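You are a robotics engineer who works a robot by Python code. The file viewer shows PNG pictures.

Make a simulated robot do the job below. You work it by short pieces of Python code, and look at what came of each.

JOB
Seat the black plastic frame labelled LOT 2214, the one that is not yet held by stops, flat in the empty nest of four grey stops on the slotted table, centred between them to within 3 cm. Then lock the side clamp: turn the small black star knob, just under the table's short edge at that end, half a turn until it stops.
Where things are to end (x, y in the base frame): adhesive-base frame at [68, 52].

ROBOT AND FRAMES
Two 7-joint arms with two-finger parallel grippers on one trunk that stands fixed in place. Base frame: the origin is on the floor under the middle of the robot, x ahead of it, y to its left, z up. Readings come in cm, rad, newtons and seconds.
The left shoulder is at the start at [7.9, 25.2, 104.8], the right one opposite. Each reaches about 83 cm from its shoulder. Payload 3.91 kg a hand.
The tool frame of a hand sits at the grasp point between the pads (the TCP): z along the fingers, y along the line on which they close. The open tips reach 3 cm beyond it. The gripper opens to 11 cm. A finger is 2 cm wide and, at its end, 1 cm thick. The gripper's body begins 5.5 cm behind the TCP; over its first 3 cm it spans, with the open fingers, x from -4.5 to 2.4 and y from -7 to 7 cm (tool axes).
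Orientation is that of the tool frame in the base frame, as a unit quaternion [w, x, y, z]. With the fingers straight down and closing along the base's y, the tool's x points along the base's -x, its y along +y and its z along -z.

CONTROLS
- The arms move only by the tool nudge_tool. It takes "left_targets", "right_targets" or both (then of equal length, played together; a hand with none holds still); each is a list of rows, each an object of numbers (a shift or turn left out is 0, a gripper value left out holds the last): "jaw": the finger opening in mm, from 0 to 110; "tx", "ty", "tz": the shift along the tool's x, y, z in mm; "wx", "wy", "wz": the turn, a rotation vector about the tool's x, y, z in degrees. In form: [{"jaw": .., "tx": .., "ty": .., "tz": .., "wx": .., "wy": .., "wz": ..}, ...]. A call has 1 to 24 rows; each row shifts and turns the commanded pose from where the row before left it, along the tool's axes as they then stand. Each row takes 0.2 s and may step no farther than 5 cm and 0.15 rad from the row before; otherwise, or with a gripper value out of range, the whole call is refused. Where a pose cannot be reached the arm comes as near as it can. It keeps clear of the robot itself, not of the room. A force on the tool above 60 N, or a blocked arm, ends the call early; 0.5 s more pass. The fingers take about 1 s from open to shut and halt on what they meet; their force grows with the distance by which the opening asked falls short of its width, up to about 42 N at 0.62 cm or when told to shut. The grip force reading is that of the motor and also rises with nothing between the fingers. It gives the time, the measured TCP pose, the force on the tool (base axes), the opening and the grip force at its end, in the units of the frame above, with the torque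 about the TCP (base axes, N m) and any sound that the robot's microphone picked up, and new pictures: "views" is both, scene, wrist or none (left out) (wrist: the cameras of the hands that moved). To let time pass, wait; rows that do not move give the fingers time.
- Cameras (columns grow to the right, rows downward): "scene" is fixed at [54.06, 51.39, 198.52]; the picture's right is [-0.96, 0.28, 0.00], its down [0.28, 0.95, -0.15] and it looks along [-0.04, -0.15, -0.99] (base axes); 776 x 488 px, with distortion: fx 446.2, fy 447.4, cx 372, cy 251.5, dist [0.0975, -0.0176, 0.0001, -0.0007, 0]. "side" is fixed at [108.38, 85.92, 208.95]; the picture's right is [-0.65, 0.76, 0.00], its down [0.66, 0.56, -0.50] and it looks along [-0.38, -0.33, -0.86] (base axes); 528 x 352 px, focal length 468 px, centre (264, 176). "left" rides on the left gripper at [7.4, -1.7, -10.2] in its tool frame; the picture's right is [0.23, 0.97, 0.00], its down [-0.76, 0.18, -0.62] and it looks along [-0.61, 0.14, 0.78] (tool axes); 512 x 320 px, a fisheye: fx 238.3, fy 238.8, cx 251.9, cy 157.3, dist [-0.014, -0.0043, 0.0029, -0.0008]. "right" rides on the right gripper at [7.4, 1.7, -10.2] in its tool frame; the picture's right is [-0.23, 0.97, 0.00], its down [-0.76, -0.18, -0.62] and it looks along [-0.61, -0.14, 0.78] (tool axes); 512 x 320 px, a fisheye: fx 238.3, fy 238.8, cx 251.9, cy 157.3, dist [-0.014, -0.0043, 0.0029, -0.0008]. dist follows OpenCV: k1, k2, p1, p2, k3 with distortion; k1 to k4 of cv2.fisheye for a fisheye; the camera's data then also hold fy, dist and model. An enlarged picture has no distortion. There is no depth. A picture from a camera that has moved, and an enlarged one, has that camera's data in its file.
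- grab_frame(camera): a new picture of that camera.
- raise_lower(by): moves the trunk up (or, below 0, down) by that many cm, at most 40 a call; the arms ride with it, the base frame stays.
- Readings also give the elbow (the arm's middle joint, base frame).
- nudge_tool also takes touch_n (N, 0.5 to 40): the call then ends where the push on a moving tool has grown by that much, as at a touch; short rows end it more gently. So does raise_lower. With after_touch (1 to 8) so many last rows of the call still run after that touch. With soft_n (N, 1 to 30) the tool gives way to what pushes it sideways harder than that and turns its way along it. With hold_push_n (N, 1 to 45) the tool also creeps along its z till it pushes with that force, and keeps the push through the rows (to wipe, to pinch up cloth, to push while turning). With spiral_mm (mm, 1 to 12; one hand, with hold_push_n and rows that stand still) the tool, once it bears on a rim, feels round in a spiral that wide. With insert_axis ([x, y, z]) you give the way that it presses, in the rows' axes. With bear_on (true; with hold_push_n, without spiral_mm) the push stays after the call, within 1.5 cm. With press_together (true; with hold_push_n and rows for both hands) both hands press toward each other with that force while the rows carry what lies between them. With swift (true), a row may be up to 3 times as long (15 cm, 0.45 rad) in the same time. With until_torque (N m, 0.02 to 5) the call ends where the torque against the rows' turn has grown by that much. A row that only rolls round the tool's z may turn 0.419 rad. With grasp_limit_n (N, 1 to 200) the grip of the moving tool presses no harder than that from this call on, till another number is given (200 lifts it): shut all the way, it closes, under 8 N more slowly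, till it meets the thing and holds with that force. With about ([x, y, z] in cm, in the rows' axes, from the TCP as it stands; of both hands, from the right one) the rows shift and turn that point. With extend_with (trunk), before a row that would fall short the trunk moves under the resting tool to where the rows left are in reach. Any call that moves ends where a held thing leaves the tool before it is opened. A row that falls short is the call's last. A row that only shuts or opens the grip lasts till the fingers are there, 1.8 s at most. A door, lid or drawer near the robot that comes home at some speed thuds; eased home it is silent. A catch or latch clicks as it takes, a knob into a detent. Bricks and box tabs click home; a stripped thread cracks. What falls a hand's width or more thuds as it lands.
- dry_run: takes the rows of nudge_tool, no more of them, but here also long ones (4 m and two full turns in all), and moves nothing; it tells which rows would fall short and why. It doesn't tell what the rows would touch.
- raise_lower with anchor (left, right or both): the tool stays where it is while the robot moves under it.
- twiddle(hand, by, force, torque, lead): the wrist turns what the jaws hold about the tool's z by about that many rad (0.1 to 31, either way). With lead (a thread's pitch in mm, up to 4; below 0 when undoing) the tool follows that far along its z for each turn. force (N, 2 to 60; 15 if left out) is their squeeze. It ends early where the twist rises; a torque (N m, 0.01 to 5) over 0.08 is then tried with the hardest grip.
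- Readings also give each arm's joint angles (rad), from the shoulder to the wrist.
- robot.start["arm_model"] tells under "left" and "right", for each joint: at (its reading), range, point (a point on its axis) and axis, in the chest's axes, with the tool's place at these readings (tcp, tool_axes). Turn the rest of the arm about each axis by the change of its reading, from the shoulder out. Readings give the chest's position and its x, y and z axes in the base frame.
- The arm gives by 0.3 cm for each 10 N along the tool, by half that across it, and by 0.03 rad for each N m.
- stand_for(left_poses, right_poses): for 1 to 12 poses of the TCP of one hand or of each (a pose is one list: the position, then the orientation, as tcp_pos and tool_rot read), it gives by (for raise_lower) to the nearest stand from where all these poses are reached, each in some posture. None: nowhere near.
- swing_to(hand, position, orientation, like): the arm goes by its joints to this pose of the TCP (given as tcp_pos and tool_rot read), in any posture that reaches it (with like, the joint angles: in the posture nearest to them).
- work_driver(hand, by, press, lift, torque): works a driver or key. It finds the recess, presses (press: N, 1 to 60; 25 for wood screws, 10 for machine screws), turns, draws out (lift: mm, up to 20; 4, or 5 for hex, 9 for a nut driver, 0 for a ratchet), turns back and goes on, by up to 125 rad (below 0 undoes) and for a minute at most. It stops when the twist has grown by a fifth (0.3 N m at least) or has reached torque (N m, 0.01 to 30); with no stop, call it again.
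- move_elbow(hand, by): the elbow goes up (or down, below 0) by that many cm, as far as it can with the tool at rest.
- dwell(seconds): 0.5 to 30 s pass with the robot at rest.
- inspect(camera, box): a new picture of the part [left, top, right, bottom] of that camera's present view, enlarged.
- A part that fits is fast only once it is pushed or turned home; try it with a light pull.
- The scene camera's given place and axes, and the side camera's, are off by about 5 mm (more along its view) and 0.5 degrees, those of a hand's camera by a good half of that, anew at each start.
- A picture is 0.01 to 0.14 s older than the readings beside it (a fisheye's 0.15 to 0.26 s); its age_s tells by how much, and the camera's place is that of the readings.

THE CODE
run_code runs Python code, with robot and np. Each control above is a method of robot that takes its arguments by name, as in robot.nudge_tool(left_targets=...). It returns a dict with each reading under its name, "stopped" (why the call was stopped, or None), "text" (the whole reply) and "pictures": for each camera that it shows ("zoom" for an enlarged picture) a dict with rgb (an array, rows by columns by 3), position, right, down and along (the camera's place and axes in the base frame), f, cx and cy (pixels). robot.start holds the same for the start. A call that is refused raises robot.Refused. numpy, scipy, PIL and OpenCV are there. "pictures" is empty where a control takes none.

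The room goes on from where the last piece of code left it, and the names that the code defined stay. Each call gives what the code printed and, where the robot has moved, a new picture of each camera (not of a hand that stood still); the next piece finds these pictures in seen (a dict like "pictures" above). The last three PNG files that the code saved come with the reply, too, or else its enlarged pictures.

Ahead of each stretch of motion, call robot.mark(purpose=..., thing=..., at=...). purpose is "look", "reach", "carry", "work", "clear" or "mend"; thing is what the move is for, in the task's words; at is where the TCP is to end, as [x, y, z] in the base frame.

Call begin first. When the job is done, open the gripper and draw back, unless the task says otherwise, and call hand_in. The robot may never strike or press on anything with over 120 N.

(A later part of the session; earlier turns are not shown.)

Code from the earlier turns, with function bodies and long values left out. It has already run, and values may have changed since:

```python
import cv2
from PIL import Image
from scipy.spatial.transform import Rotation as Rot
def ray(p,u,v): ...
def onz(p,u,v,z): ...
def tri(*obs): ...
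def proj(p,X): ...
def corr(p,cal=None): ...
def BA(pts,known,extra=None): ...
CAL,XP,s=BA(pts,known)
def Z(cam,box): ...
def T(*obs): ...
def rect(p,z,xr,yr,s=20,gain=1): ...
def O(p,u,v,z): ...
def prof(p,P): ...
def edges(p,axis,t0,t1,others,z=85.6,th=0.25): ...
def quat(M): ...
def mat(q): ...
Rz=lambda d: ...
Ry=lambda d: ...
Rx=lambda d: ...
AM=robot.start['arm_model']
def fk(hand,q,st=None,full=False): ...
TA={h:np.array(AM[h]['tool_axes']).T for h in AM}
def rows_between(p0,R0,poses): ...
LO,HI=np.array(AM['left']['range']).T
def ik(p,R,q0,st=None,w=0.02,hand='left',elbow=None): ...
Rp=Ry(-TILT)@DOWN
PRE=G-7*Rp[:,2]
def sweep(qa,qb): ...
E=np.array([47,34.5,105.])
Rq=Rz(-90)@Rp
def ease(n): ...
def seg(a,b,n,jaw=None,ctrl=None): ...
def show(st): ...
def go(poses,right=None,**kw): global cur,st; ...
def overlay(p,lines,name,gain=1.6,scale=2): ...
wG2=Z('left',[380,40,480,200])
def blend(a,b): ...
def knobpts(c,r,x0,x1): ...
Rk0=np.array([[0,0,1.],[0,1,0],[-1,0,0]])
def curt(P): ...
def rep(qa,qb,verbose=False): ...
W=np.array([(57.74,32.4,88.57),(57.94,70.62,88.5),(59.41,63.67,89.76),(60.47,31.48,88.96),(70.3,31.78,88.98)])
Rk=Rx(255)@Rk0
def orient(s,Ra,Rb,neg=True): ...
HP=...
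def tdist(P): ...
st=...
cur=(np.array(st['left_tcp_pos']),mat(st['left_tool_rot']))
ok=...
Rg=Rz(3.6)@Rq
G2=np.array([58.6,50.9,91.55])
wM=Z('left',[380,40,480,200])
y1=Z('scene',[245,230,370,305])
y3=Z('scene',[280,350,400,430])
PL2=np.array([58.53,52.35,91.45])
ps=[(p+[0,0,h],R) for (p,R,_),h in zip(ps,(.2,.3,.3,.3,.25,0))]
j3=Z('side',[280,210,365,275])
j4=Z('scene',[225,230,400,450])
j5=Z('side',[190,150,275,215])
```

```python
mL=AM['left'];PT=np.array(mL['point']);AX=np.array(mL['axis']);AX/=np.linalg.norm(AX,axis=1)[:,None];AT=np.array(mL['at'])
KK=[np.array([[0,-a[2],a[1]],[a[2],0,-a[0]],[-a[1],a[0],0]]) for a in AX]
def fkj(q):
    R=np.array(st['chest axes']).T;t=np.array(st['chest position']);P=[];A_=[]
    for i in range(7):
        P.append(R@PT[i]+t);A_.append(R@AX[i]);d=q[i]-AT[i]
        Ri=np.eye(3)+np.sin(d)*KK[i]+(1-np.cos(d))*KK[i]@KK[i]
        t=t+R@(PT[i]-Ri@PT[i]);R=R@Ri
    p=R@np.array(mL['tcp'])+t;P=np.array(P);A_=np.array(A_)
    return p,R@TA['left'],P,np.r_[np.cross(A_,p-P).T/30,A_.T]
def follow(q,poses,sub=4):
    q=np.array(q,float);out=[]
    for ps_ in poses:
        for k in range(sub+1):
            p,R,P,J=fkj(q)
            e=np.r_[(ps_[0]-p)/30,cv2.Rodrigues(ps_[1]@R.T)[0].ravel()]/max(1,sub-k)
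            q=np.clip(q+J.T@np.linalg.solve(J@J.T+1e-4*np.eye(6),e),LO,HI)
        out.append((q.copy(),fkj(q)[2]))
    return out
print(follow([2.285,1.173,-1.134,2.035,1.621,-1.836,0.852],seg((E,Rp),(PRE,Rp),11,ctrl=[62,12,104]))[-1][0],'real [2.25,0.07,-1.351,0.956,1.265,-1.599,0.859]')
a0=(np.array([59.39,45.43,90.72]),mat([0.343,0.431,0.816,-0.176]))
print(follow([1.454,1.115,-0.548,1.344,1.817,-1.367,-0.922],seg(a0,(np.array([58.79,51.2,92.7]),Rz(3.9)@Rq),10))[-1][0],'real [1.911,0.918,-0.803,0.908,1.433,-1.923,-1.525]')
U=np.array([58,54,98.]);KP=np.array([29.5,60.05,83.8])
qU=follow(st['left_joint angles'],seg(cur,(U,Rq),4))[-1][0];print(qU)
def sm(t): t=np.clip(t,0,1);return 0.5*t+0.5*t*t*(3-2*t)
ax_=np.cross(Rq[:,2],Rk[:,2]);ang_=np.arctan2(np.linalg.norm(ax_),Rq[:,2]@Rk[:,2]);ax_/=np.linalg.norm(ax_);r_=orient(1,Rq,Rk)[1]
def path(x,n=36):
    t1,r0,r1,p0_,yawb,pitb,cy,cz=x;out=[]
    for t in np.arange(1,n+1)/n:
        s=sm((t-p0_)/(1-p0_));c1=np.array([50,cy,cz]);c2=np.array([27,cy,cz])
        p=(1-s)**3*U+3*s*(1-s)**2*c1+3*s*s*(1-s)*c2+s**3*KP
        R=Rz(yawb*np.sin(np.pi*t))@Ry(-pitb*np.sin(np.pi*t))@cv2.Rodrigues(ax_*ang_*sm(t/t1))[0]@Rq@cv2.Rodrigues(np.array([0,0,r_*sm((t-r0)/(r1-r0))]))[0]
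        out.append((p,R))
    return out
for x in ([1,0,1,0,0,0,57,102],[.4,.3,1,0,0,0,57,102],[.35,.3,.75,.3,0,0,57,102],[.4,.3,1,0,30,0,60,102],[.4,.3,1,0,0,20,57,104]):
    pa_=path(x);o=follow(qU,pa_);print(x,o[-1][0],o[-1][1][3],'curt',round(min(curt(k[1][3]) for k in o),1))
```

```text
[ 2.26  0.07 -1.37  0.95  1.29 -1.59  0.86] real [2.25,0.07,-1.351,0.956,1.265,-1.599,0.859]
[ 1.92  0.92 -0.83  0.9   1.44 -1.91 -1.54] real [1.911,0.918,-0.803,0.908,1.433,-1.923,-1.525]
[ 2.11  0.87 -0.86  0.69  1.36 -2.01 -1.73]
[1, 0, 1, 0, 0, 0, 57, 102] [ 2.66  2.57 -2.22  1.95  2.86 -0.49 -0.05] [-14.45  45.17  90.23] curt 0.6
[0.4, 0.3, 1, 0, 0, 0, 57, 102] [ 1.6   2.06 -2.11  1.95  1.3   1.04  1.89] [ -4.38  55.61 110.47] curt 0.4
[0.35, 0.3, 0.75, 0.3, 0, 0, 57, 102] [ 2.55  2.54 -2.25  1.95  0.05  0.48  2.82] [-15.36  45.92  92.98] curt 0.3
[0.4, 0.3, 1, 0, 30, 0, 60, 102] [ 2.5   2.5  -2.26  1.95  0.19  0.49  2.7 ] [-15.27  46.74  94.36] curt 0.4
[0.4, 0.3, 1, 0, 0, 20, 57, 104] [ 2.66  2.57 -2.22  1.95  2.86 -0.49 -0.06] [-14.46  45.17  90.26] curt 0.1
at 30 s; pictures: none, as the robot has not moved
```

```python
def curtv(P):
    a=np.array([-4.5,45.5]);b=np.array([16,128.]);t=np.clip((P[:,:2]-a)@(b-a)/((b-a)@(b-a)),0,1);return np.linalg.norm(P[:,:2]-a-t[:,None]*(b-a),axis=1).min()
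def swivel(q,pose,sgn,maxdz=99):
    out=[];z0=fkj(q)[2][3][2]
    for i in range(60):
        p,R,P,J=fkj(q);nv=np.linalg.svd(J)[2][-1]
        dz=(fkj(q+0.01*nv)[2][3][2]-P[3][2])/0.01
        if abs(dz)<1.0 or abs(P[3][2]-z0)>maxdz: break
        qn=q+0.1*nv*np.sign(dz)*sgn
        if (qn<LO+.03).any() or (qn>HI-.03).any(): break
        q=follow(qn,[pose],sub=1)[0][0];out.append((q,fkj(q)[2]))
    return q,out
def evalp(pa_,k=None,sgn=-1,sub=2):
    if k is None: o=follow(qU,pa_,sub)
    else:
        o=follow(qU,pa_[:k],sub);q,o2=swivel(o[-1][0],pa_[k-1],sgn);o=o+o2+follow(q,pa_[k:],sub)
    AP=np.concatenate([np.r_[np.linspace(P[1],P[3],3),np.linspace(P[3],P[5],6)[1:5]] for _,P in o])
    Q=np.array([q for q,_ in o])
    return dict(curt=curtv(AP),tab=tdist(AP),hand=tdist(np.concatenate([p+HP@R.T for p,R in pa_])),lim=np.minimum(Q-LO,HI-Q)[3:].min(),q=o[-1][0],el=o[-1][1][3],o=o)
for x in ([1,0,1,0,0,0,57,102],[.6,0,1,0,0,0,57,102],[.4,0,1,0,0,0,57,102],[.4,.3,1,0,0,0,57,102],[.4,0,1,0,0,0,50,102]):
    pa_=path(x,24)
    for k in (6,8,10,12,14):
        for sg in(-1,1):
            r=evalp(pa_,k,sg)
            if r['curt']>3: print(x,k,sg,np.array([r['curt'],r['tab'],r['hand'],r['lim']]),r['q'],r['el'])
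```

```text
[1, 0, 1, 0, 0, 0, 57, 102] 6 -1 [12.97 18.31  1.54  0.03] [ 0.82  0.11  1.65  1.95  1.38 -1.75  0.72] [15.49 31.58 72.96]
[0.4, 0, 1, 0, 0, 0, 50, 102] 8 1 [ 6.   19.46  1.29  0.06] [ 0.74  1.95 -1.59  1.95  1.56  1.43  1.83] [  6.3   57.06 114.23]
[0.4, 0, 1, 0, 0, 0, 50, 102] 10 1 [ 6.   19.46  1.29  0.06] [ 0.52  1.95 -1.45  1.95  1.62  1.52  1.83] [  8.81  57.02 114.46]
[0.4, 0, 1, 0, 0, 0, 50, 102] 12 1 [ 5.35 19.46  1.29  0.06] [ 0.42  1.96 -1.39  1.95  1.64  1.56  1.84] [  9.98  56.95 114.5 ]
[0.4, 0, 1, 0, 0, 0, 50, 102] 14 1 [ 3.72 19.46  1.29  0.09] [ 0.32  1.97 -1.32  1.95  1.67  1.6   1.84] [ 11.21  56.85 114.49]
at 30 s; pictures: none, as the robot has not moved
```

```python
import time
pa_=path([1,0,1,0,0,0,57,102],24);r=evalp(pa_,6,-1)
for q_,P in r['o'][::2]: print(q_,P[3],P[5])
from scipy.optimize import differential_evolution
def cost(x):
    if x[2]-x[1]<0.4: return 1e3
    pa_=path(x,20);r=evalp(pa_,None,sub=1)
    L=sum(np.linalg.norm(pa_[i+1][0]-pa_[i][0]) for i in range(19));An=sum(np.linalg.norm(cv2.Rodrigues(pa_[i][1].T@pa_[i+1][1])[0]) for i in range(19))
    return 5*max(0,12.5-r['curt'])+5*max(0,9-r['tab'])+5*max(0,1.3-r['hand'])+60*max(0,.08-r['lim'])+0.2*L+3*An+0.5*max(0,8-r['el'][0])
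t0=time.time()
res=differential_evolution(cost,[(.3,1),(0,.6),(.4,1),(0,.4),(-35,35),(-20,35),(35,64),(96,110)],maxiter=14,popsize=8,seed=1,polish=False,callback=lambda *a,**k:time.time()-t0>40)
print(res.x,res.fun,time.time()-t0);r=evalp(path(res.x,24));print(np.array([r['curt'],r['tab'],r['hand'],r['lim']]),r['q'],r['el'])
```

```text
[ 2.07  0.92 -0.84  0.79  1.4  -2.01 -1.61] [ 29.77  50.27 105.09] [ 56.73  60.39 116.22]
[ 1.97  1.05 -0.76  1.01  1.48 -1.96 -1.32] [ 26.41  52.82 103.66] [ 53.2   60.83 116.72]
[ 1.83  1.2  -0.68  1.23  1.59 -1.84 -1.01] [ 21.65  55.41 102.78] [ 48.44  61.23 116.95]
[ 1.7   1.28 -0.56  1.35  1.64 -1.77 -0.84] [ 18.88  56.49 102.34] [ 45.66  61.39 116.88]
[ 1.62  1.23 -0.41  1.35  1.57 -1.82 -0.84] [ 19.69  56.06 101.06] [ 45.66  61.39 116.88]
[ 1.56  1.17 -0.27  1.35  1.48 -1.89 -0.85] [20.76 55.43 99.63] [ 45.66  61.39 116.88]
[ 1.52  1.1  -0.14  1.35  1.39 -1.97 -0.86] [22.09 54.54 98.16] [ 45.66  61.39 116.88]
[ 1.12  1.2   0.21  1.57  1.49 -1.83 -0.51] [16.26 56.3  96.53] [ 39.47  61.57 116.18]
[ 0.82  1.07  0.66  1.77  1.42 -1.86 -0.2 ] [13.6  55.08 91.35] [ 32.86  61.56 114.58]
[ 0.72  0.88  0.94  1.93  1.35 -1.91  0.06] [12.39 52.26 85.97] [ 26.38  61.39 111.92]
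[ 0.69  0.7   1.15  2.05  1.32 -1.92  0.28] [11.71 48.59 81.44] [ 20.59  61.1  108.22]
[ 0.69  0.53  1.31  2.12  1.32 -1.91  0.44] [11.69 44.35 77.82] [ 15.96  60.77 103.61]
[ 0.71  0.38  1.44  2.13  1.33 -1.88  0.57] [12.3  40.   75.28] [12.75 60.46 98.38]
[ 0.75  0.25  1.54  2.09  1.34 -1.83  0.65] [13.36 36.17 73.8 ] [10.98 60.24 92.97]
[ 0.79  0.16  1.6   2.03  1.36 -1.79  0.7 ] [14.52 33.32 73.14] [10.38 60.1  87.91]
[ 0.82  0.11  1.65  1.95  1.38 -1.75  0.72] [15.49 31.58 72.96] [10.5  60.05 83.79]
[  0.56   0.05   0.88   0.35   7.    31.88  44.86 104.48] 38.84410985656459 6.899886608123779
[ 0.32 10.7   1.35  0.  ] [ 2.4   2.44 -2.27  1.95  0.43  0.52  2.49] [-14.82  48.24  96.9 ]
at 30 s; pictures: none, as the robot has not moved
```

```python
for x in ([.7,0,1,0,0,0,57,102],[.55,0,.9,0,0,0,57,102]):
  pa_=path(x,24)
  for k in (6,7):
    o=follow(qU,pa_[:k])
    for dz in (4,7,10,13):
        q_,o2=swivel(o[-1][0],pa_[k-1],-1,dz);o3=follow(q_,pa_[k:]);oo=o+o2+o3
        AP=np.concatenate([np.r_[np.linspace(P[1],P[3],3),np.linspace(P[3],P[5],6)[1:5]] for _,P in oo]);Q=np.array([a for a,_ in oo])
        print(x[0],k,dz,pa_[k-1][0],o[-1][1][3],o2[-1][1][3],'curt %.1f tab %.1f lim %.2f'%(curtv(AP),tdist(AP),np.minimum(Q-LO,HI-Q)[3:].min()),o3[-1][1][3])
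  print('low',[round(float((p+HP@R.T)[:,2].min()),1) for p,R in pa_[:12]])
print(robot.dry_run(left_targets=rows_between(*cur,[(U,Rq)]+pa_[:7]))['text']);Image.new('RGB',(8,8)).save('n.png')
```

```text
0.7 6 4 [51.61 55.51 99.82] [ 13.91  57.89 103.91] [16.43 56.85 99.25] curt 11.7 tab 19.8 lim 0.23 [ 7.59 31.64 72.07]
0.7 6 7 [51.61 55.51 99.82] [ 13.91  57.89 103.91] [18.84 55.43 96.28] curt 12.8 tab 18.2 lim 0.23 [12.92 31.45 72.42]
0.7 6 10 [51.61 55.51 99.82] [ 13.91  57.89 103.91] [21.69 53.41 93.83] curt 14.0 tab 15.7 lim 0.08 [19.03 32.01 74.11]
0.7 6 13 [51.61 55.51 99.82] [ 13.91  57.89 103.91] [21.69 53.41 93.83] curt 14.0 tab 15.7 lim 0.08 [19.03 32.01 74.11]
0.7 7 4 [ 49.87  55.77 100.02] [  9.    58.36 106.98] [  9.32  58.41 105.81] curt 0.1 tab 19.8 lim 0.00 [-14.33  45.17  90.06]
0.7 7 7 [ 49.87  55.77 100.02] [  9.    58.36 106.98] [  9.32  58.41 105.81] curt 0.1 tab 19.8 lim 0.00 [-14.33  45.17  90.06]
0.7 7 10 [ 49.87  55.77 100.02] [  9.    58.36 106.98] [  9.32  58.41 105.81] curt 0.1 tab 19.8 lim 0.00 [-14.33  45.17  90.06]
0.7 7 13 [ 49.87  55.77 100.02] [  9.    58.36 106.98] [  9.32  58.41 105.81] curt 0.1 tab 19.8 lim 0.00 [-14.33  45.17  90.06]
low [95.0, 95.2, 95.3, 95.5, 95.8, 96.0, 96.4, 96.8, 97.2, 97.4, 96.0, 94.8]
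0.55 6 4 [51.61 55.51 99.82] [  9.41  58.36 106.69] [  9.57  58.39 106.  ] curt 0.2 tab 19.7 lim 0.00 [-14.42  45.17  90.2 ]
0.55 6 7 [51.61 55.51 99.82] [  9.41  58.36 106.69] [  9.57  58.39 106.  ] curt 0.2 tab 19.7 lim 0.00 [-14.42  45.17  90.2 ]
0.55 6 10 [51.61 55.51 99.82] [  9.41  58.36 106.69] [  9.57  58.39 106.  ] curt 0.2 tab 19.7 lim 0.00 [-14.42  45.17  90.2 ]
0.55 6 13 [51.61 55.51 99.82] [  9.41  58.36 106.69] [  9.57  58.39 106.  ] curt 0.2 tab 19.7 lim 0.00 [-14.42  45.17  90.2 ]
0.55 7 4 [ 49.87  55.77 100.02] [  4.92  57.88 110.24] [  5.41  58.34 106.07] curt 0.2 tab 19.7 lim 0.00 [-14.    45.18  89.6 ]
0.55 7 7 [ 49.87  55.77 100.02] [  4.92  57.88 110.24] [  6.2   58.35 102.9 ] curt 0.4 tab 19.7 lim 0.00 [-12.85  45.22  88.1 ]
0.55 7 10 [ 49.87  55.77 100.02] [  4.92  57.88 110.24] [  6.59  58.28 101.74] curt 0.0 tab 19.7 lim 0.00 [-12.59  45.23  87.79]
0.55 7 13 [ 49.87  55.77 100.02] [  4.92  57.88 110.24] [  6.59  58.28 101.74] curt 0.0 tab 19.7 lim 0.00 [-12.59  45.23  87.79]
low [94.9, 95.0, 95.1, 95.3, 95.6, 96.0, 96.5, 97.1, 95.4, 94.1, 93.2, 92.6]
every row is in reach
at 30 s; pictures: scene, side, n.png
```

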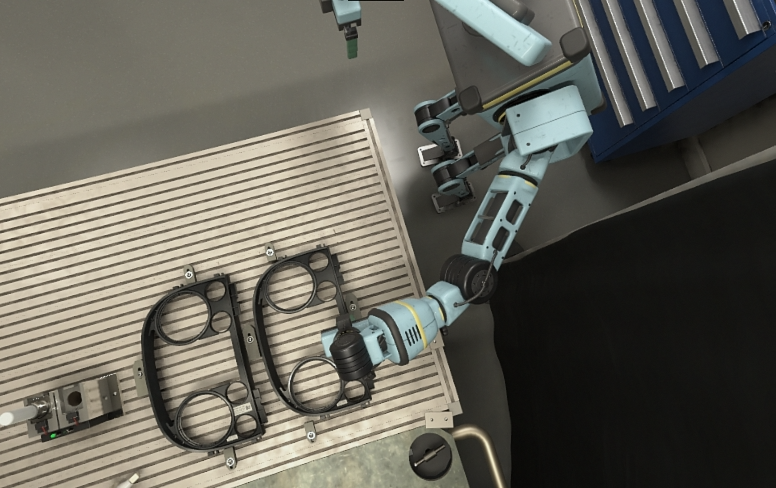

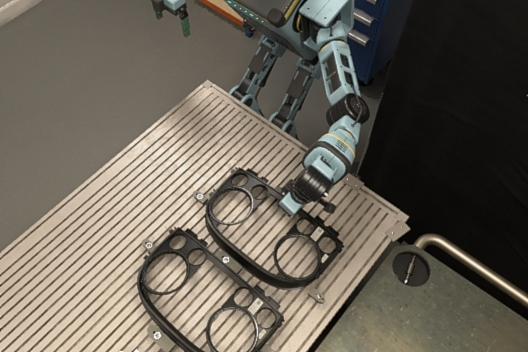

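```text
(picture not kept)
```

```python
def ori(a,b): return cv2.Rodrigues(ax_*ang_*a)[0]@Rq@cv2.Rodrigues(np.array([0,0,r_*b]))[0]
M=np.array([56.5,53.5,99.]);a1,b1=0.36,0.2
b=cur[0]
st1=[(b,Rq,45),(b+[0,0.3,1.5],Rq,52),(b+[-0.1,0.7,3.8],ori(.01,0),60),(b+[-0.5,1,5.8],ori(.07,.025),62),(b+[-0.9,1.1,6.7],ori(.14,.05),62),(b+[-1.3,1.15,7.2],ori(.21,.08),62),(b+[-1.6,1.15,7.4],ori(.27,.115),62),(b+[-1.8,1.15,7.5],ori(.32,.155),62),(M,ori(a1,0.19),62)];b1=0.19
def st3(n=22,M=M,a1=a1,b1=b1):
    out=[]
    for t in np.arange(1,n+1)/n:
        s=sm(t);c1=np.array([45,54,100]);c2=np.array([27,58,103])
        out.append(((1-s)**3*M+3*s*(1-s)**2*c1+3*s*s*(1-s)*c2+s**3*KP,ori(a1+(1-a1)*min(1,t/0.85),b1+(1-b1)*t)))
    return out
def summ(oo):
    AP=np.concatenate([np.r_[np.linspace(P[1],P[3],3),np.linspace(P[3],P[5],6)[1:5]] for _,P in oo]);Q=np.array([a for a,_ in oo])
    return 'curt %.1f wristcurt %.1f tab %.1f lim %.2f maxq2 %.2f'%(curtv(AP),curtv(np.array([P[5] for _,P in oo])),tdist(AP),np.minimum(Q-LO,HI-Q).min(),Q[:,1].max())
o=follow(st['left_joint angles'],st1);print(summ(o),o[-1][0],o[-1][1][3])
for dz in (3,5,7,9,11):
    q_,o2=swivel(o[-1][0],st1[-1],-1,dz);o3=follow(q_,st3());print(dz,o2[-1][1][3],summ(o2+o3),o3[-1][1][3],o3[-1][0])
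print([round(float((p[0]+HP@p[1].T)[:,2].min()),1) for p in st1+st3()],tdist(np.concatenate([p+HP@R.T for p,R in st3()])))
print(max(np.linalg.norm([r['wx'],r['wy'],r['wz']]) for r in rows_between(*cur,st1+st3())))
```

```text
curt 18.2 wristcurt 46.1 tab 16.6 lim 0.03 maxq2 1.29 [ 1.6   1.29 -0.56  1.45  1.61 -1.43 -0.82] [ 18.29  56.61 101.44]
3 [19.98 55.52 98.42] curt 9.0 wristcurt 10.9 tab 18.8 lim 0.33 maxq2 1.39 [ 5.69 31.86 72.19] [ 0.5   0.12  1.44  1.95  1.59 -1.41  0.75]
5 [21.95 53.99 95.85] curt 12.6 wristcurt 10.9 tab 16.5 lim 0.29 maxq2 1.27 [12.21 31.44 72.32] [ 0.71  0.1   1.58  1.95  1.46 -1.64  0.74]
7 [23.52 52.62 94.29] curt 13.5 wristcurt 10.9 tab 14.7 lim 0.14 maxq2 1.27 [16.92 31.72 73.36] [ 0.87  0.11  1.68  1.95  1.35 -1.8   0.71]
9 [26.97 49.3  92.05] curt 14.3 wristcurt 10.9 tab 10.8 lim 0.00 maxq2 1.27 [21.32 32.46 75.15] [ 1.02  0.14  1.78  1.95  1.23 -1.96  0.66]
11 [26.97 49.3  92.05] curt 14.3 wristcurt 10.9 tab 10.8 lim 0.00 maxq2 1.27 [21.32 32.46 75.15] [ 1.02  0.14  1.78  1.95  1.23 -1.96  0.66]
[88.3, 89.8, 92.0, 93.8, 94.4, 94.7, 94.8, 94.9, 95.0, 95.3, 95.6, 96.0, 96.5, 96.9, 96.8, 96.6, 96.3, 96.0, 95.5, 94.8, 94.0, 92.6, 90.9, 89.1, 87.2, 85.2, 83.3, 81.5, 79.7, 77.6, 75.9] 1.2390184220910205
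8.353354595610076
at 30 s; pictures: none, as the robot has not moved
```

```python
robot.mark(purpose='clear',thing='black plastic frame LOT 2214',at=[float(v) for v in M])
go(st1)
if st['stopped'] is None:
    robot.mark(purpose='reach',thing='small black star knob',at=[33.4,60.05,83.8])
    st=robot.move_elbow(hand='left',by=float(95.3-st['left_elbow'][2]));print(st['text'])
    o3=follow(st['left_joint angles'],st3());print(summ(o3))
    for q_,P in o3[1::2]: print(q_,P[3])
    print(robot.dry_run(left_targets=rows_between(*cur,st3()))['text'])
```

```text
stopped None t 32.4
  left_tcp_pos [56.63, 53.26, 99.0]
  left_tool_rot [0.318, 0.404, 0.858, -0.007]
  left_contact_force [-0.1, 0.3, 0.3]
  left_torque [0.02, -0.01, 0.01]
  left_finger_gap 6.25
  left_grasp_force 0.1
  left_joint angles [1.618, 1.304, -0.59, 1.463, 1.616, -1.414, -0.796]
  left_elbow [18.44, 57.15, 101.55]
  chest position [6.25, -0.0, 105.74]
clock: 33.9
left_tcp_pos: [56.54, 53.44, 98.92]
left_tool_rot: [0.317, 0.404, 0.858, -0.007]
left_contact_force: [-0.1, 0.2, 0.7]
left_torque: [0.03, -0.03, 0.03]
left_finger_gap: 6.25
left_grasp_force: 0.0
left_joint angles: [1.395, 1.042, -0.052, 1.459, 1.306, -1.705, -0.833]
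left_elbow: [22.35, 53.68, 95.61]
right_tcp_pos: [41.13, -8.95, 110.32]
right_tool_rot: [-0.001, 0.0, 1.0, 0.0]
right_contact_force: [0.8, 0.1, -0.2]
right_torque: [0.01, 0.03, 0.0]
right_finger_gap: 11.01
right_grasp_force: 0.0
right_joint angles: [2.594, 0.466, -1.333, 1.812, -1.058, 1.871, -1.667]
right_elbow: [35.63, -37.33, 118.87]
trunk travel left (down, up): [-31.0, 20.5]
chest position: [6.21, 0.05, 105.88]
chest axes: [[0.8378, 0.0, -0.546], [0.0, 1.0, 0.0], [0.546, 0.0, 0.8378]]
stops so far: 1, the hardest at 79 N
curt 12.8 wristcurt 10.9 tab 16.2 lim 0.26 maxq2 1.07
[ 1.18  1.07  0.15  1.61  1.33 -1.63 -0.58] [19.22 54.58 93.5 ]
[ 0.96  1.02  0.41  1.76  1.3  -1.6  -0.34] [16.52 54.26 90.63]
[ 0.82  0.91  0.66  1.9   1.27 -1.64 -0.13] [14.67 52.71 87.  ]
[ 0.74  0.79  0.87  2.03  1.25 -1.68  0.04] [13.3  50.45 83.53]
[ 0.7   0.66  1.06  2.12  1.27 -1.72  0.19] [12.34 47.78 80.52]
[ 0.68  0.54  1.22  2.18  1.31 -1.75  0.31] [11.76 44.77 77.95]
[ 0.68  0.42  1.37  2.19  1.35 -1.74  0.41] [11.61 41.44 75.8 ]
[ 0.7   0.3   1.47  2.17  1.39 -1.72  0.48] [11.94 37.88 74.12]
[ 0.73  0.19  1.55  2.11  1.43 -1.69  0.53] [12.77 34.42 73.03]
[ 0.74  0.13  1.59  2.03  1.44 -1.68  0.62] [13.14 32.47 72.59]
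[ 0.75  0.1   1.6   1.96  1.43 -1.68  0.74] [13.31 31.49 72.42]
every row is in reach
at 34 s; pictures: scene, left, side
```

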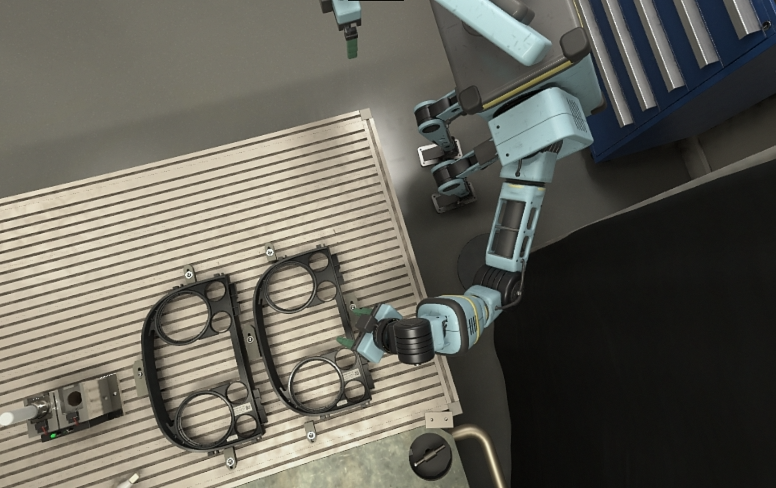

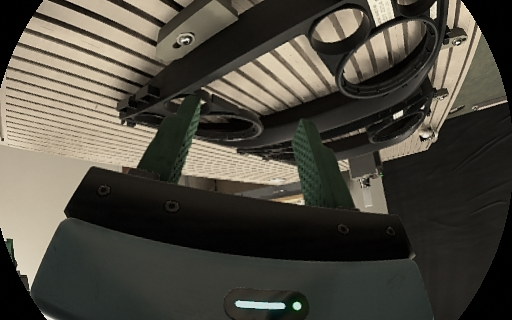

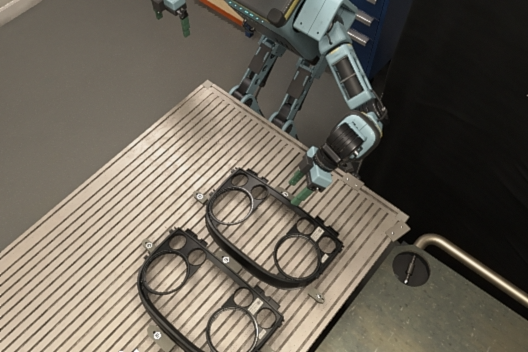

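```python
robot.mark(purpose='reach',thing='small black star knob',at=[33.4,60.05,83.8])
pa_=st3()
go(pa_[:9])
o3=follow(st['left_joint angles'],pa_[9:]);print(summ(o3),o3[-1][1][3])
if st['stopped'] is None and min(P[3][0] for _,P in o3)>9:
    go(pa_[9:])
    v1=Z('left',[170,50,330,200])
```

```text
stopped None t 36.2
  left_tcp_pos [41.82, 55.11, 99.53]
  left_tool_rot [0.493, -0.102, 0.852, -0.145]
  left_contact_force [0.2, 0.5, 0.7]
  left_torque [0.0, 0.01, 0.03]
  left_finger_gap 6.25
  left_grasp_force 0.1
  left_joint angles [0.698, 0.721, 0.967, 2.096, 1.244, -1.689, 0.134]
  left_elbow [12.35, 49.09, 81.74]
  chest position [6.12, 0.06, 105.95]
curt 12.7 wristcurt 10.9 tab 20.0 lim 0.27 maxq2 0.67 [12.89 31.45 72.42]
stopped None t 39.3
  left_tcp_pos [29.58, 59.62, 83.77]
  left_tool_rot [-0.434, 0.565, -0.427, 0.557]
  left_contact_force [0.4, 0.7, 0.2]
  left_torque [0.02, -0.01, 0.02]
  left_finger_gap 6.25
  left_grasp_force 0.0
  left_joint angles [0.682, 0.079, 1.557, 1.981, 1.466, -1.597, 0.75]
  left_elbow [11.09, 31.06, 72.09]
  chest position [6.24, -0.06, 105.76]
at 39 s; pictures: scene, left, side, 196_zoom.png
```

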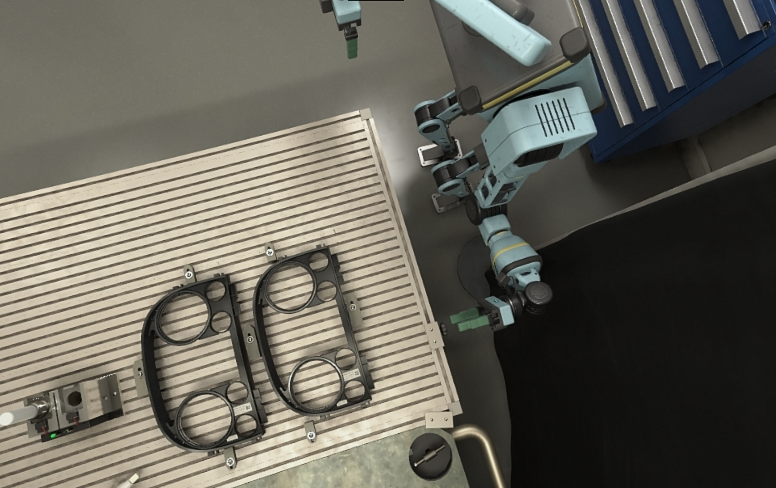

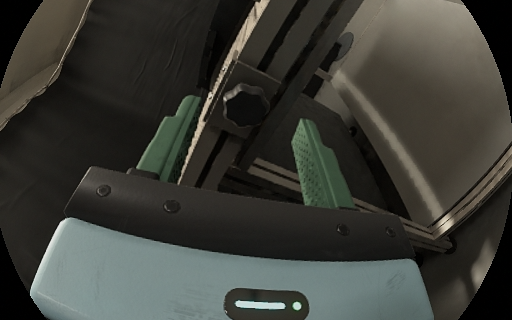

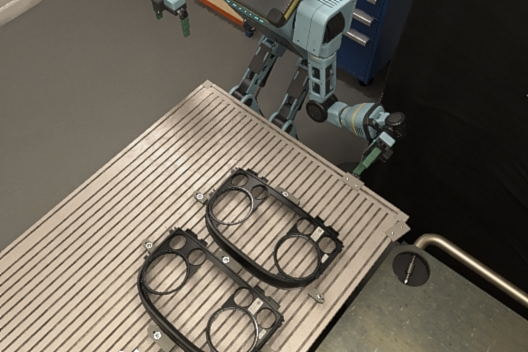

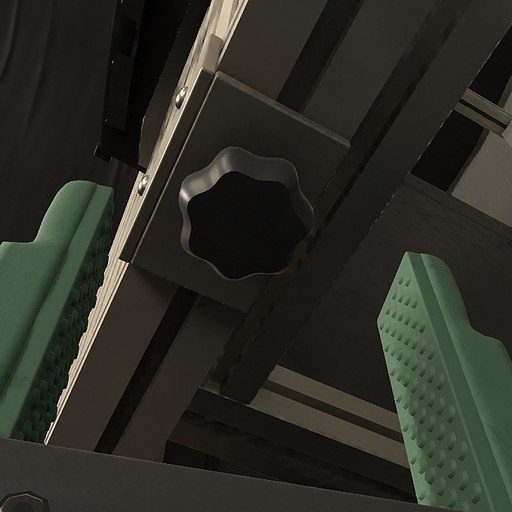

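```python
v2=Z('left',[205,60,290,145]);v3=Z('scene',[415,295,505,355])
def rectx(p,x,yr,zr,s=100,gain=2.2):
    ys=np.arange(yr[1],yr[0],-1/s);zs=np.arange(zr[1],zr[0],-1/s);Y,Z_=np.meshgrid(ys,zs)
    uv=proj(corr(p),np.stack([np.full(Y.size,x),Y.ravel(),Z_.ravel()],1)).reshape(*Y.shape,2).astype(np.float32)
    im=cv2.remap(np.ascontiguousarray(p['rgb']),uv[...,0].copy(),uv[...,1].copy(),cv2.INTER_CUBIC);im=(255*(im/255.)**(1/gain)).astype(np.uint8)
    for y in range(int(yr[0]),int(yr[1])+1):
        u=int((yr[1]-y)*s);cv2.line(im,(u,0),(u,im.shape[0]),(0,200,255),1);cv2.putText(im,str(y),(u+2,12),0,.45,(255,0,0),1)
    for z in range(int(zr[0]),int(zr[1])+1):
        v=int((zr[1]-z)*s);cv2.line(im,(0,v),(im.shape[1],v),(0,200,255),1);cv2.putText(im,str(z),(2,v-2),0,.45,(255,0,0),1)
    return im
Image.fromarray(rectx(v2,34.75,(56,64),(80,88))).save('kx.png')
overlay(v2,knobpts((60.05,83.8),1.9,35.1,36.0)+[[XP['pc2'],XP['pc3'],XP['ps1'],XP['ps2'],XP['pc1']]],'ko.png',gain=2.2)
overlay(v3,knobpts((60.05,83.8),1.9,35.1,36.0)+[np.array(st['left_tcp_pos'])+np.array([(x,y,3) for x in(-1,1) for y in(-4.12,-3.12,3.12)])@mat(st['left_tool_rot']).T],'ks.png',gain=1.5,scale=1)
print(corr(v2)['position'],mat(st['left_tool_rot']))
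```

```text
[19.43 52.62 87.09] [[ 0.02  0.    1.  ]
 [-0.97 -0.26  0.01]
 [ 0.26 -0.97 -0.  ]]
at 39 s; pictures: kx.png, ko.png, ks.png
```

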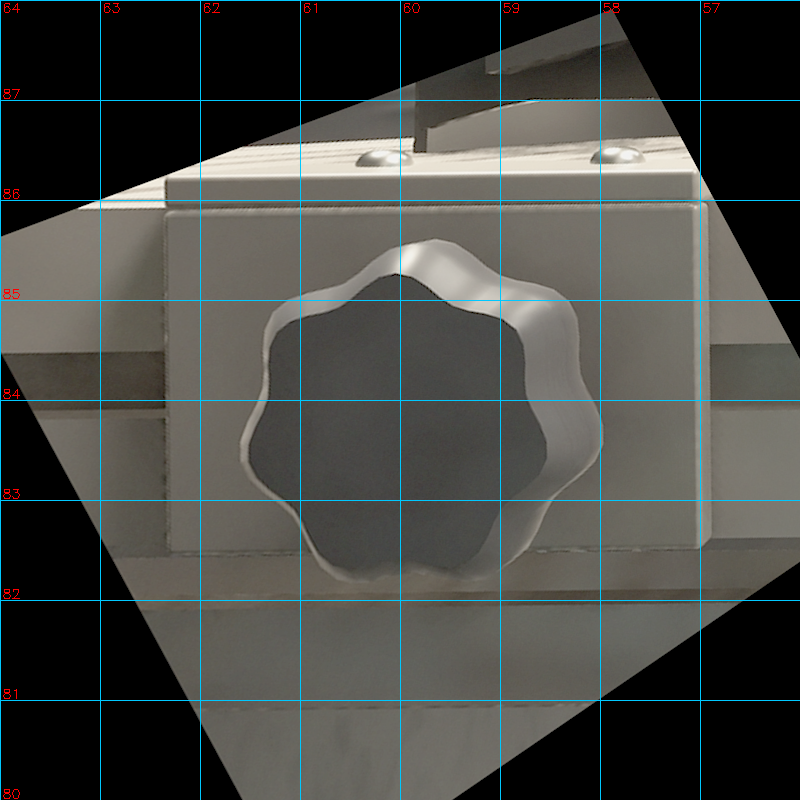

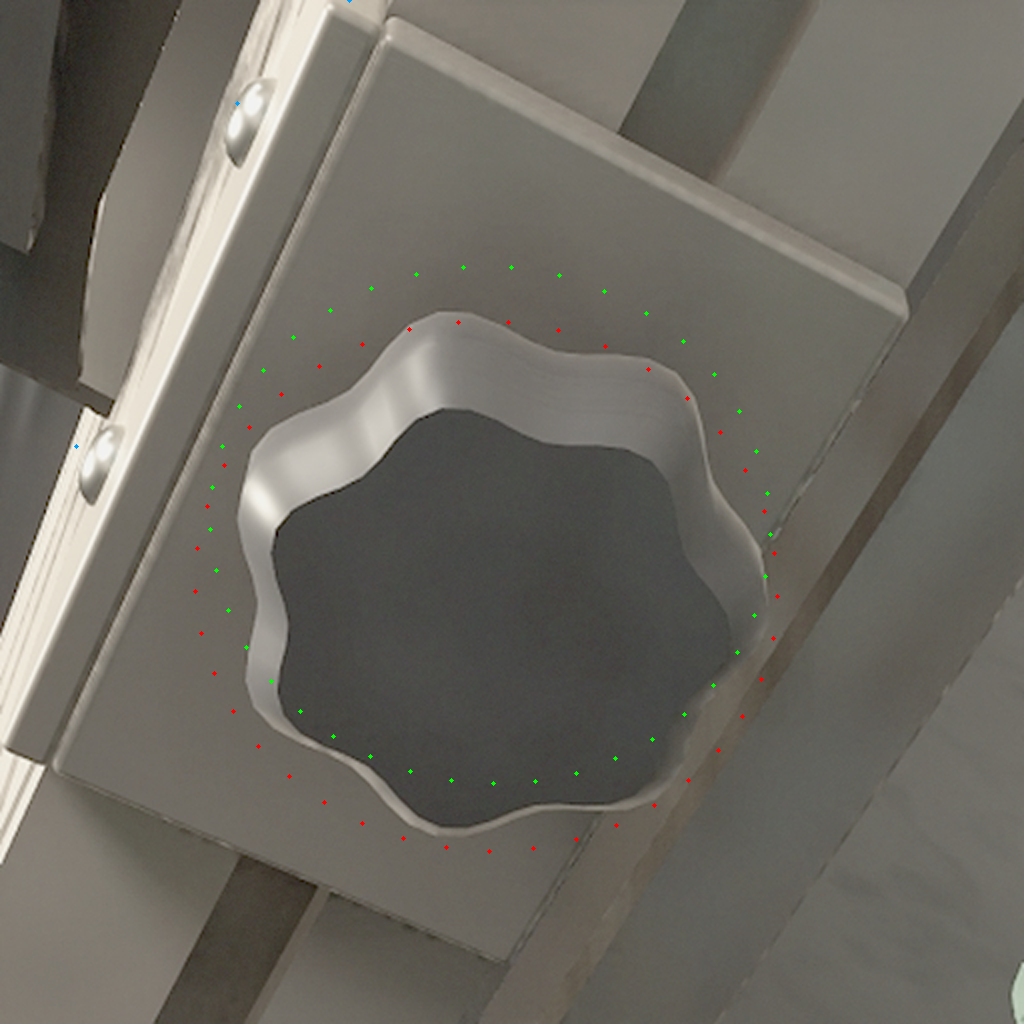

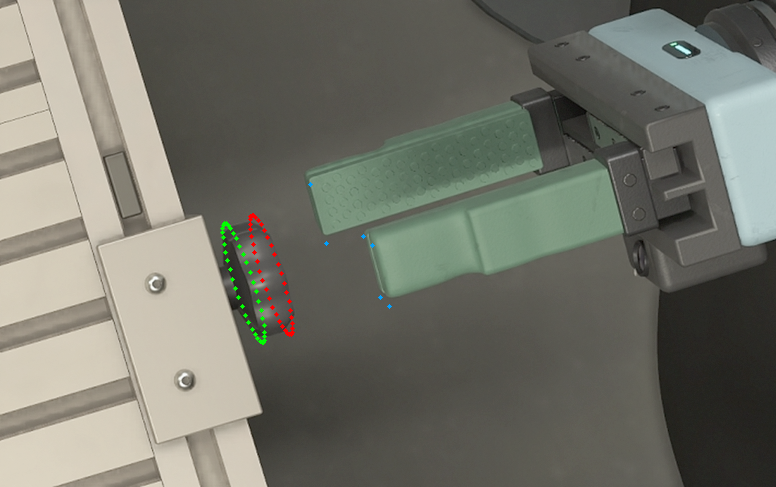

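```python
Rk2=Rx(244.3)@Rk0
KC=np.array([33.4,60.03,83.74])
cur=(np.array(st['left_tcp_pos']),mat(st['left_tool_rot']))
KG=KC+0.06*Rk2[:,1]
robot.mark(purpose='reach',thing='small black star knob',at=[float(v) for v in KG])
go(seg(cur,(KG,Rk2),5,jaw=(62,50),ctrl=[30.8,KG[1],KG[2]]),touch_n=8)
err=KG-np.array(st['left_tcp_pos']);print('err',err,Rot.from_matrix(mat(st['left_tool_rot'])@Rk2.T).as_rotvec(degrees=True))
if st['stopped'] is None and np.abs(err).max()<0.6:
    p=cur[0]+(err if np.abs(err).max()>0.1 else 0)
    go([(p,Rk2,42),(p,Rk2,0),(p,Rk2,0),(p,Rk2,0)])
    v4=Z('left',[170,50,330,200]);v5=Z('scene',[415,295,505,355])
```

```text
stopped None t 41.3
  left_tcp_pos [33.4, 59.92, 83.7]
  left_tool_rot [-0.376, 0.596, -0.378, 0.6]
  left_contact_force [0.0, 0.2, 0.3]
  left_torque [0.03, -0.01, 0.0]
  left_finger_gap 5.17
  left_grasp_force 0.0
  left_joint angles [0.733, 0.096, 1.477, 1.936, 1.403, -1.555, 0.918]
  left_elbow [13.14, 31.27, 72.08]
  chest position [6.24, -0.07, 105.76]
err [ 0.    0.08 -0.01] [ 0.16 -0.19 -0.31]
stopped None t 42.7
  left_tcp_pos [33.32, 60.05, 83.97]
  left_tool_rot [-0.379, 0.595, -0.377, 0.6]
  left_contact_force [0.7, 2.7, 5.4]
  left_torque [-0.1, 0.04, -0.05]
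  left_finger_gap 3.49
  left_grasp_force 42.0
  left_joint angles [0.735, 0.099, 1.477, 1.937, 1.403, -1.552, 0.918]
  left_elbow [13.66, 31.39, 72.46]
  chest position [6.23, -0.06, 105.76]
at 43 s; pictures: scene, left, side, 202_zoom.png, 203_zoom.png
```

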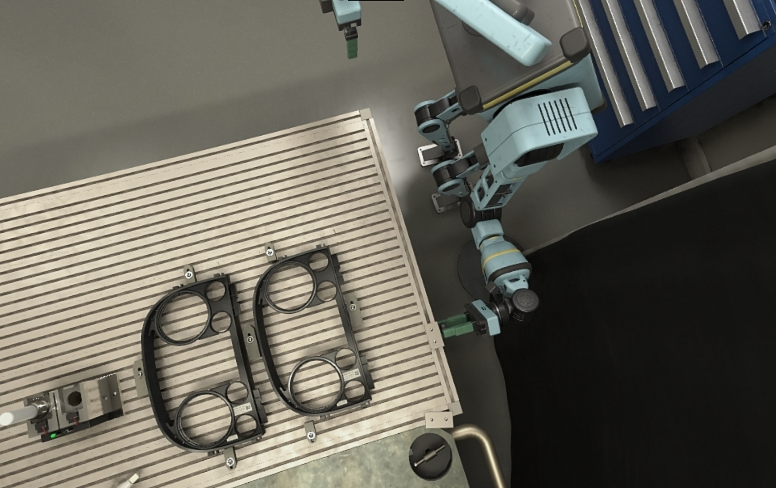

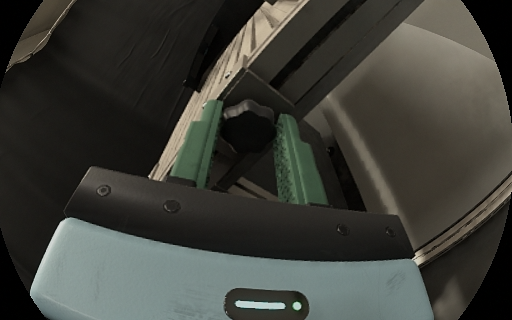

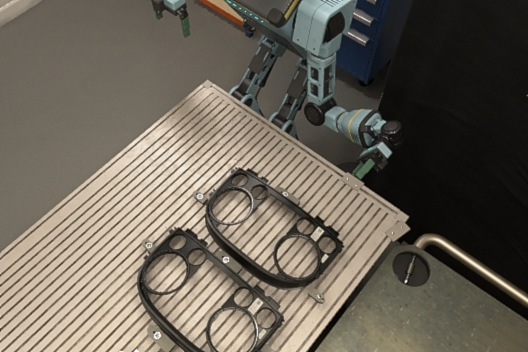

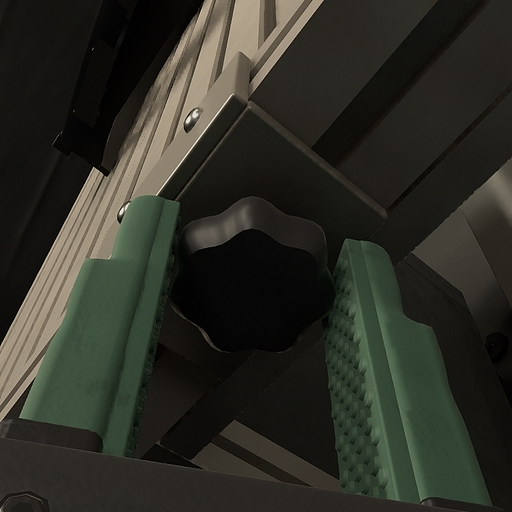

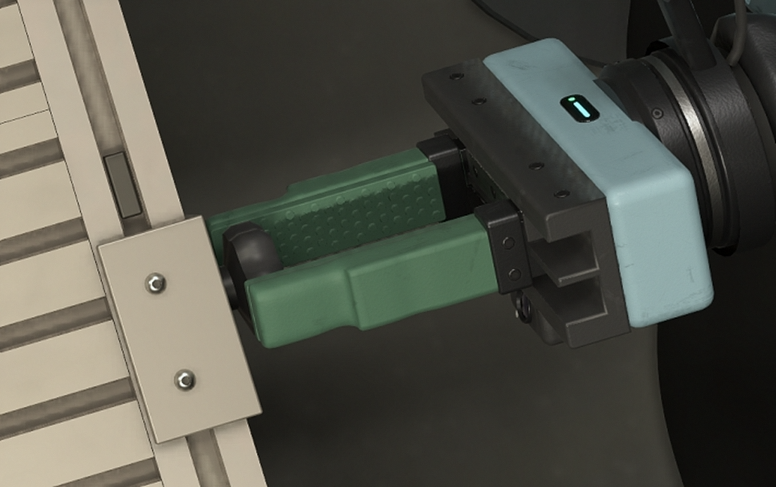

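```python
steps=[4,8]+[15]*10+[6,4,4,3,3,3,3,3,3,3]
rows=[dict(wz=float(s)) for s in steps];rows[0]['ty']=-2.0
dr=robot.dry_run(left_targets=rows)['text'];print(dr)
Rstart=mat(st['left_tool_rot'])
def turned(): return (np.degrees(np.arctan2(*(Rstart.T@mat(st['left_tool_rot']))[[1,0],0]))+60)%360-60
if dr.startswith('every'):
    robot.mark(purpose='work',thing='small black star knob',at=[33.4,60.05,83.9])
    st=robot.nudge_tool(left_targets=rows,until_torque=0.5);print(st['text']);print('turned',turned())
    v6=Z('left',[170,50,330,200]);v7=Z('scene',[415,295,505,355])
```

```text
every row is in reach
clock: 43.5
left_tcp_pos: [33.33, 60.09, 83.96]
left_tool_rot: [-0.38, 0.595, -0.381, 0.597]
left_contact_force: [0.5, -0.5, 0.2]
left_torque: [0.02, 0.16, 0.03]
left_finger_gap: 3.46
left_grasp_force: 40.9
left_joint angles: [0.742, 0.101, 1.48, 1.937, 1.395, -1.56, 0.913]
left_elbow: [13.38, 31.55, 72.47]
right_tcp_pos: [41.15, -8.96, 110.32]
right_tool_rot: [-0.001, 0.0, 1.0, 0.0]
right_contact_force: [0.6, 1.1, 0.0]
right_torque: [0.02, -0.04, -0.02]
right_finger_gap: 11.01
right_grasp_force: 0.2
right_joint angles: [2.594, 0.466, -1.332, 1.81, -1.058, 1.873, -1.667]
right_elbow: [35.65, -37.6, 118.81]
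left joints allow a turn about the tool's z of: [3.84, -2.269]
trunk travel left (down, up): [-30.9, 20.5]
chest position: [6.25, -0.06, 105.73]
chest axes: [[0.8374, 0.0, -0.5466], [0.0, 1.0, 0.0], [0.5466, 0.0, 0.8374]]
stops so far: 1, the hardest at 79 N
stopped in row 2 (left hand): the torque grew by the amount asked; the commanded pose is now the measured one
turned 0.4720399661214856
at 44 s; pictures: scene, side, 207_zoom.png, 208_zoom.png
```

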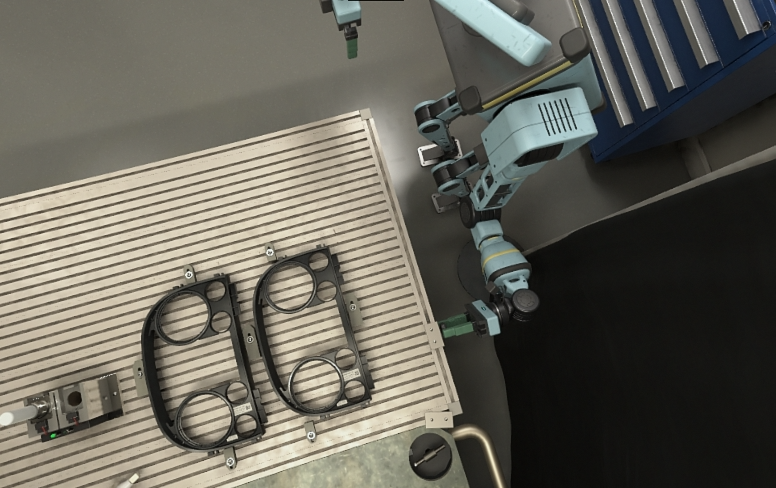

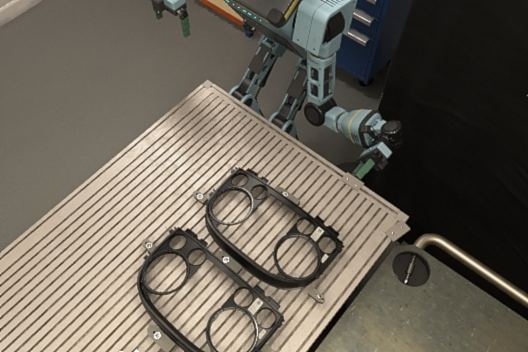

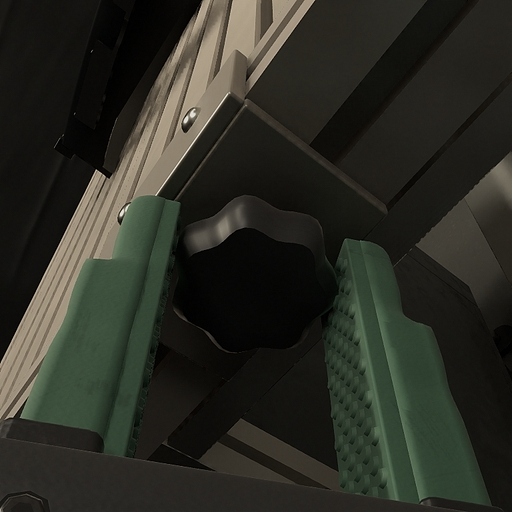

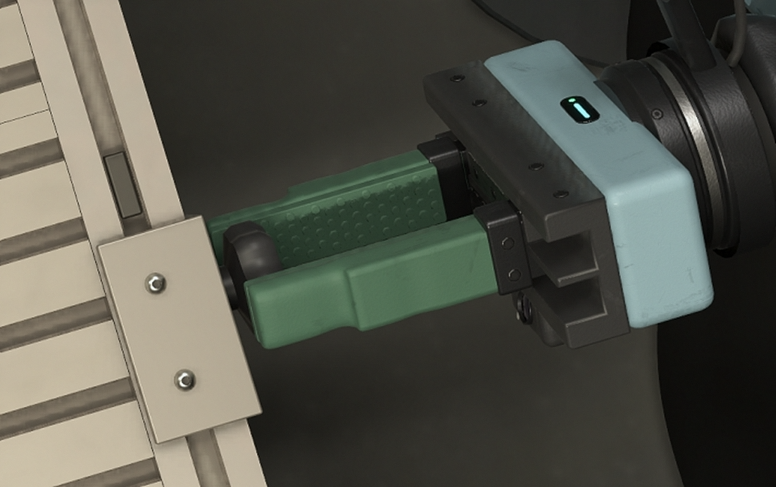

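```python
steps=[3,6,10]+[14]*6+[10,6]
rows=[dict(wz=-float(s)) for s in steps]
dr=robot.dry_run(left_targets=rows)['text'];print(dr)
def turned(): return (np.degrees(np.arctan2(*(Rstart.T@mat(st['left_tool_rot']))[[1,0],0]))+180)%360-180
if dr.startswith('every'):
    robot.mark(purpose='work',thing='small black star knob',at=[33.35,60.08,83.95])
    st=robot.nudge_tool(left_targets=rows,until_torque=0.4,views='wrist');print(st['text']);print('turned',turned())
    v8=Z('left',[170,50,330,200]);v9=Z('scene',[415,295,505,355])
```

```text
every row is in reach
clock: 46.1
left_tcp_pos: [33.32, 60.21, 83.92]
left_tool_rot: [0.321, 0.628, 0.325, 0.63]
left_contact_force: [1.4, 2.5, 1.4]
left_torque: [0.05, 0.2, 0.21]
left_finger_gap: 3.46
left_grasp_force: 41.3
left_joint angles: [0.88, 0.096, 1.571, 1.939, 1.299, -1.7, 2.964]
left_elbow: [17.62, 31.07, 73.3]
right_tcp_pos: [41.16, -8.94, 110.3]
right_tool_rot: [-0.001, 0.0, 1.0, 0.0]
right_contact_force: [0.6, 0.9, -0.4]
right_torque: [0.0, -0.02, 0.01]
right_finger_gap: 11.01
right_grasp_force: 0.0
right_joint angles: [2.594, 0.466, -1.333, 1.812, -1.058, 1.873, -1.667]
right_elbow: [35.65, -37.6, 118.81]
left joints allow a turn about the tool's z of: [5.934, -0.175]
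trunk travel left (down, up): [-30.9, 20.5]
chest position: [6.25, -0.05, 105.77]
chest axes: [[0.8376, -0.0001, -0.5463], [0.0, 1.0, -0.0001], [0.5463, 0.0001, 0.8376]]
stops so far: 1, the hardest at 79 N
turned -118.99813467017414
at 46 s; pictures: scene, left, side, 212_zoom.png, 213_zoom.png
```

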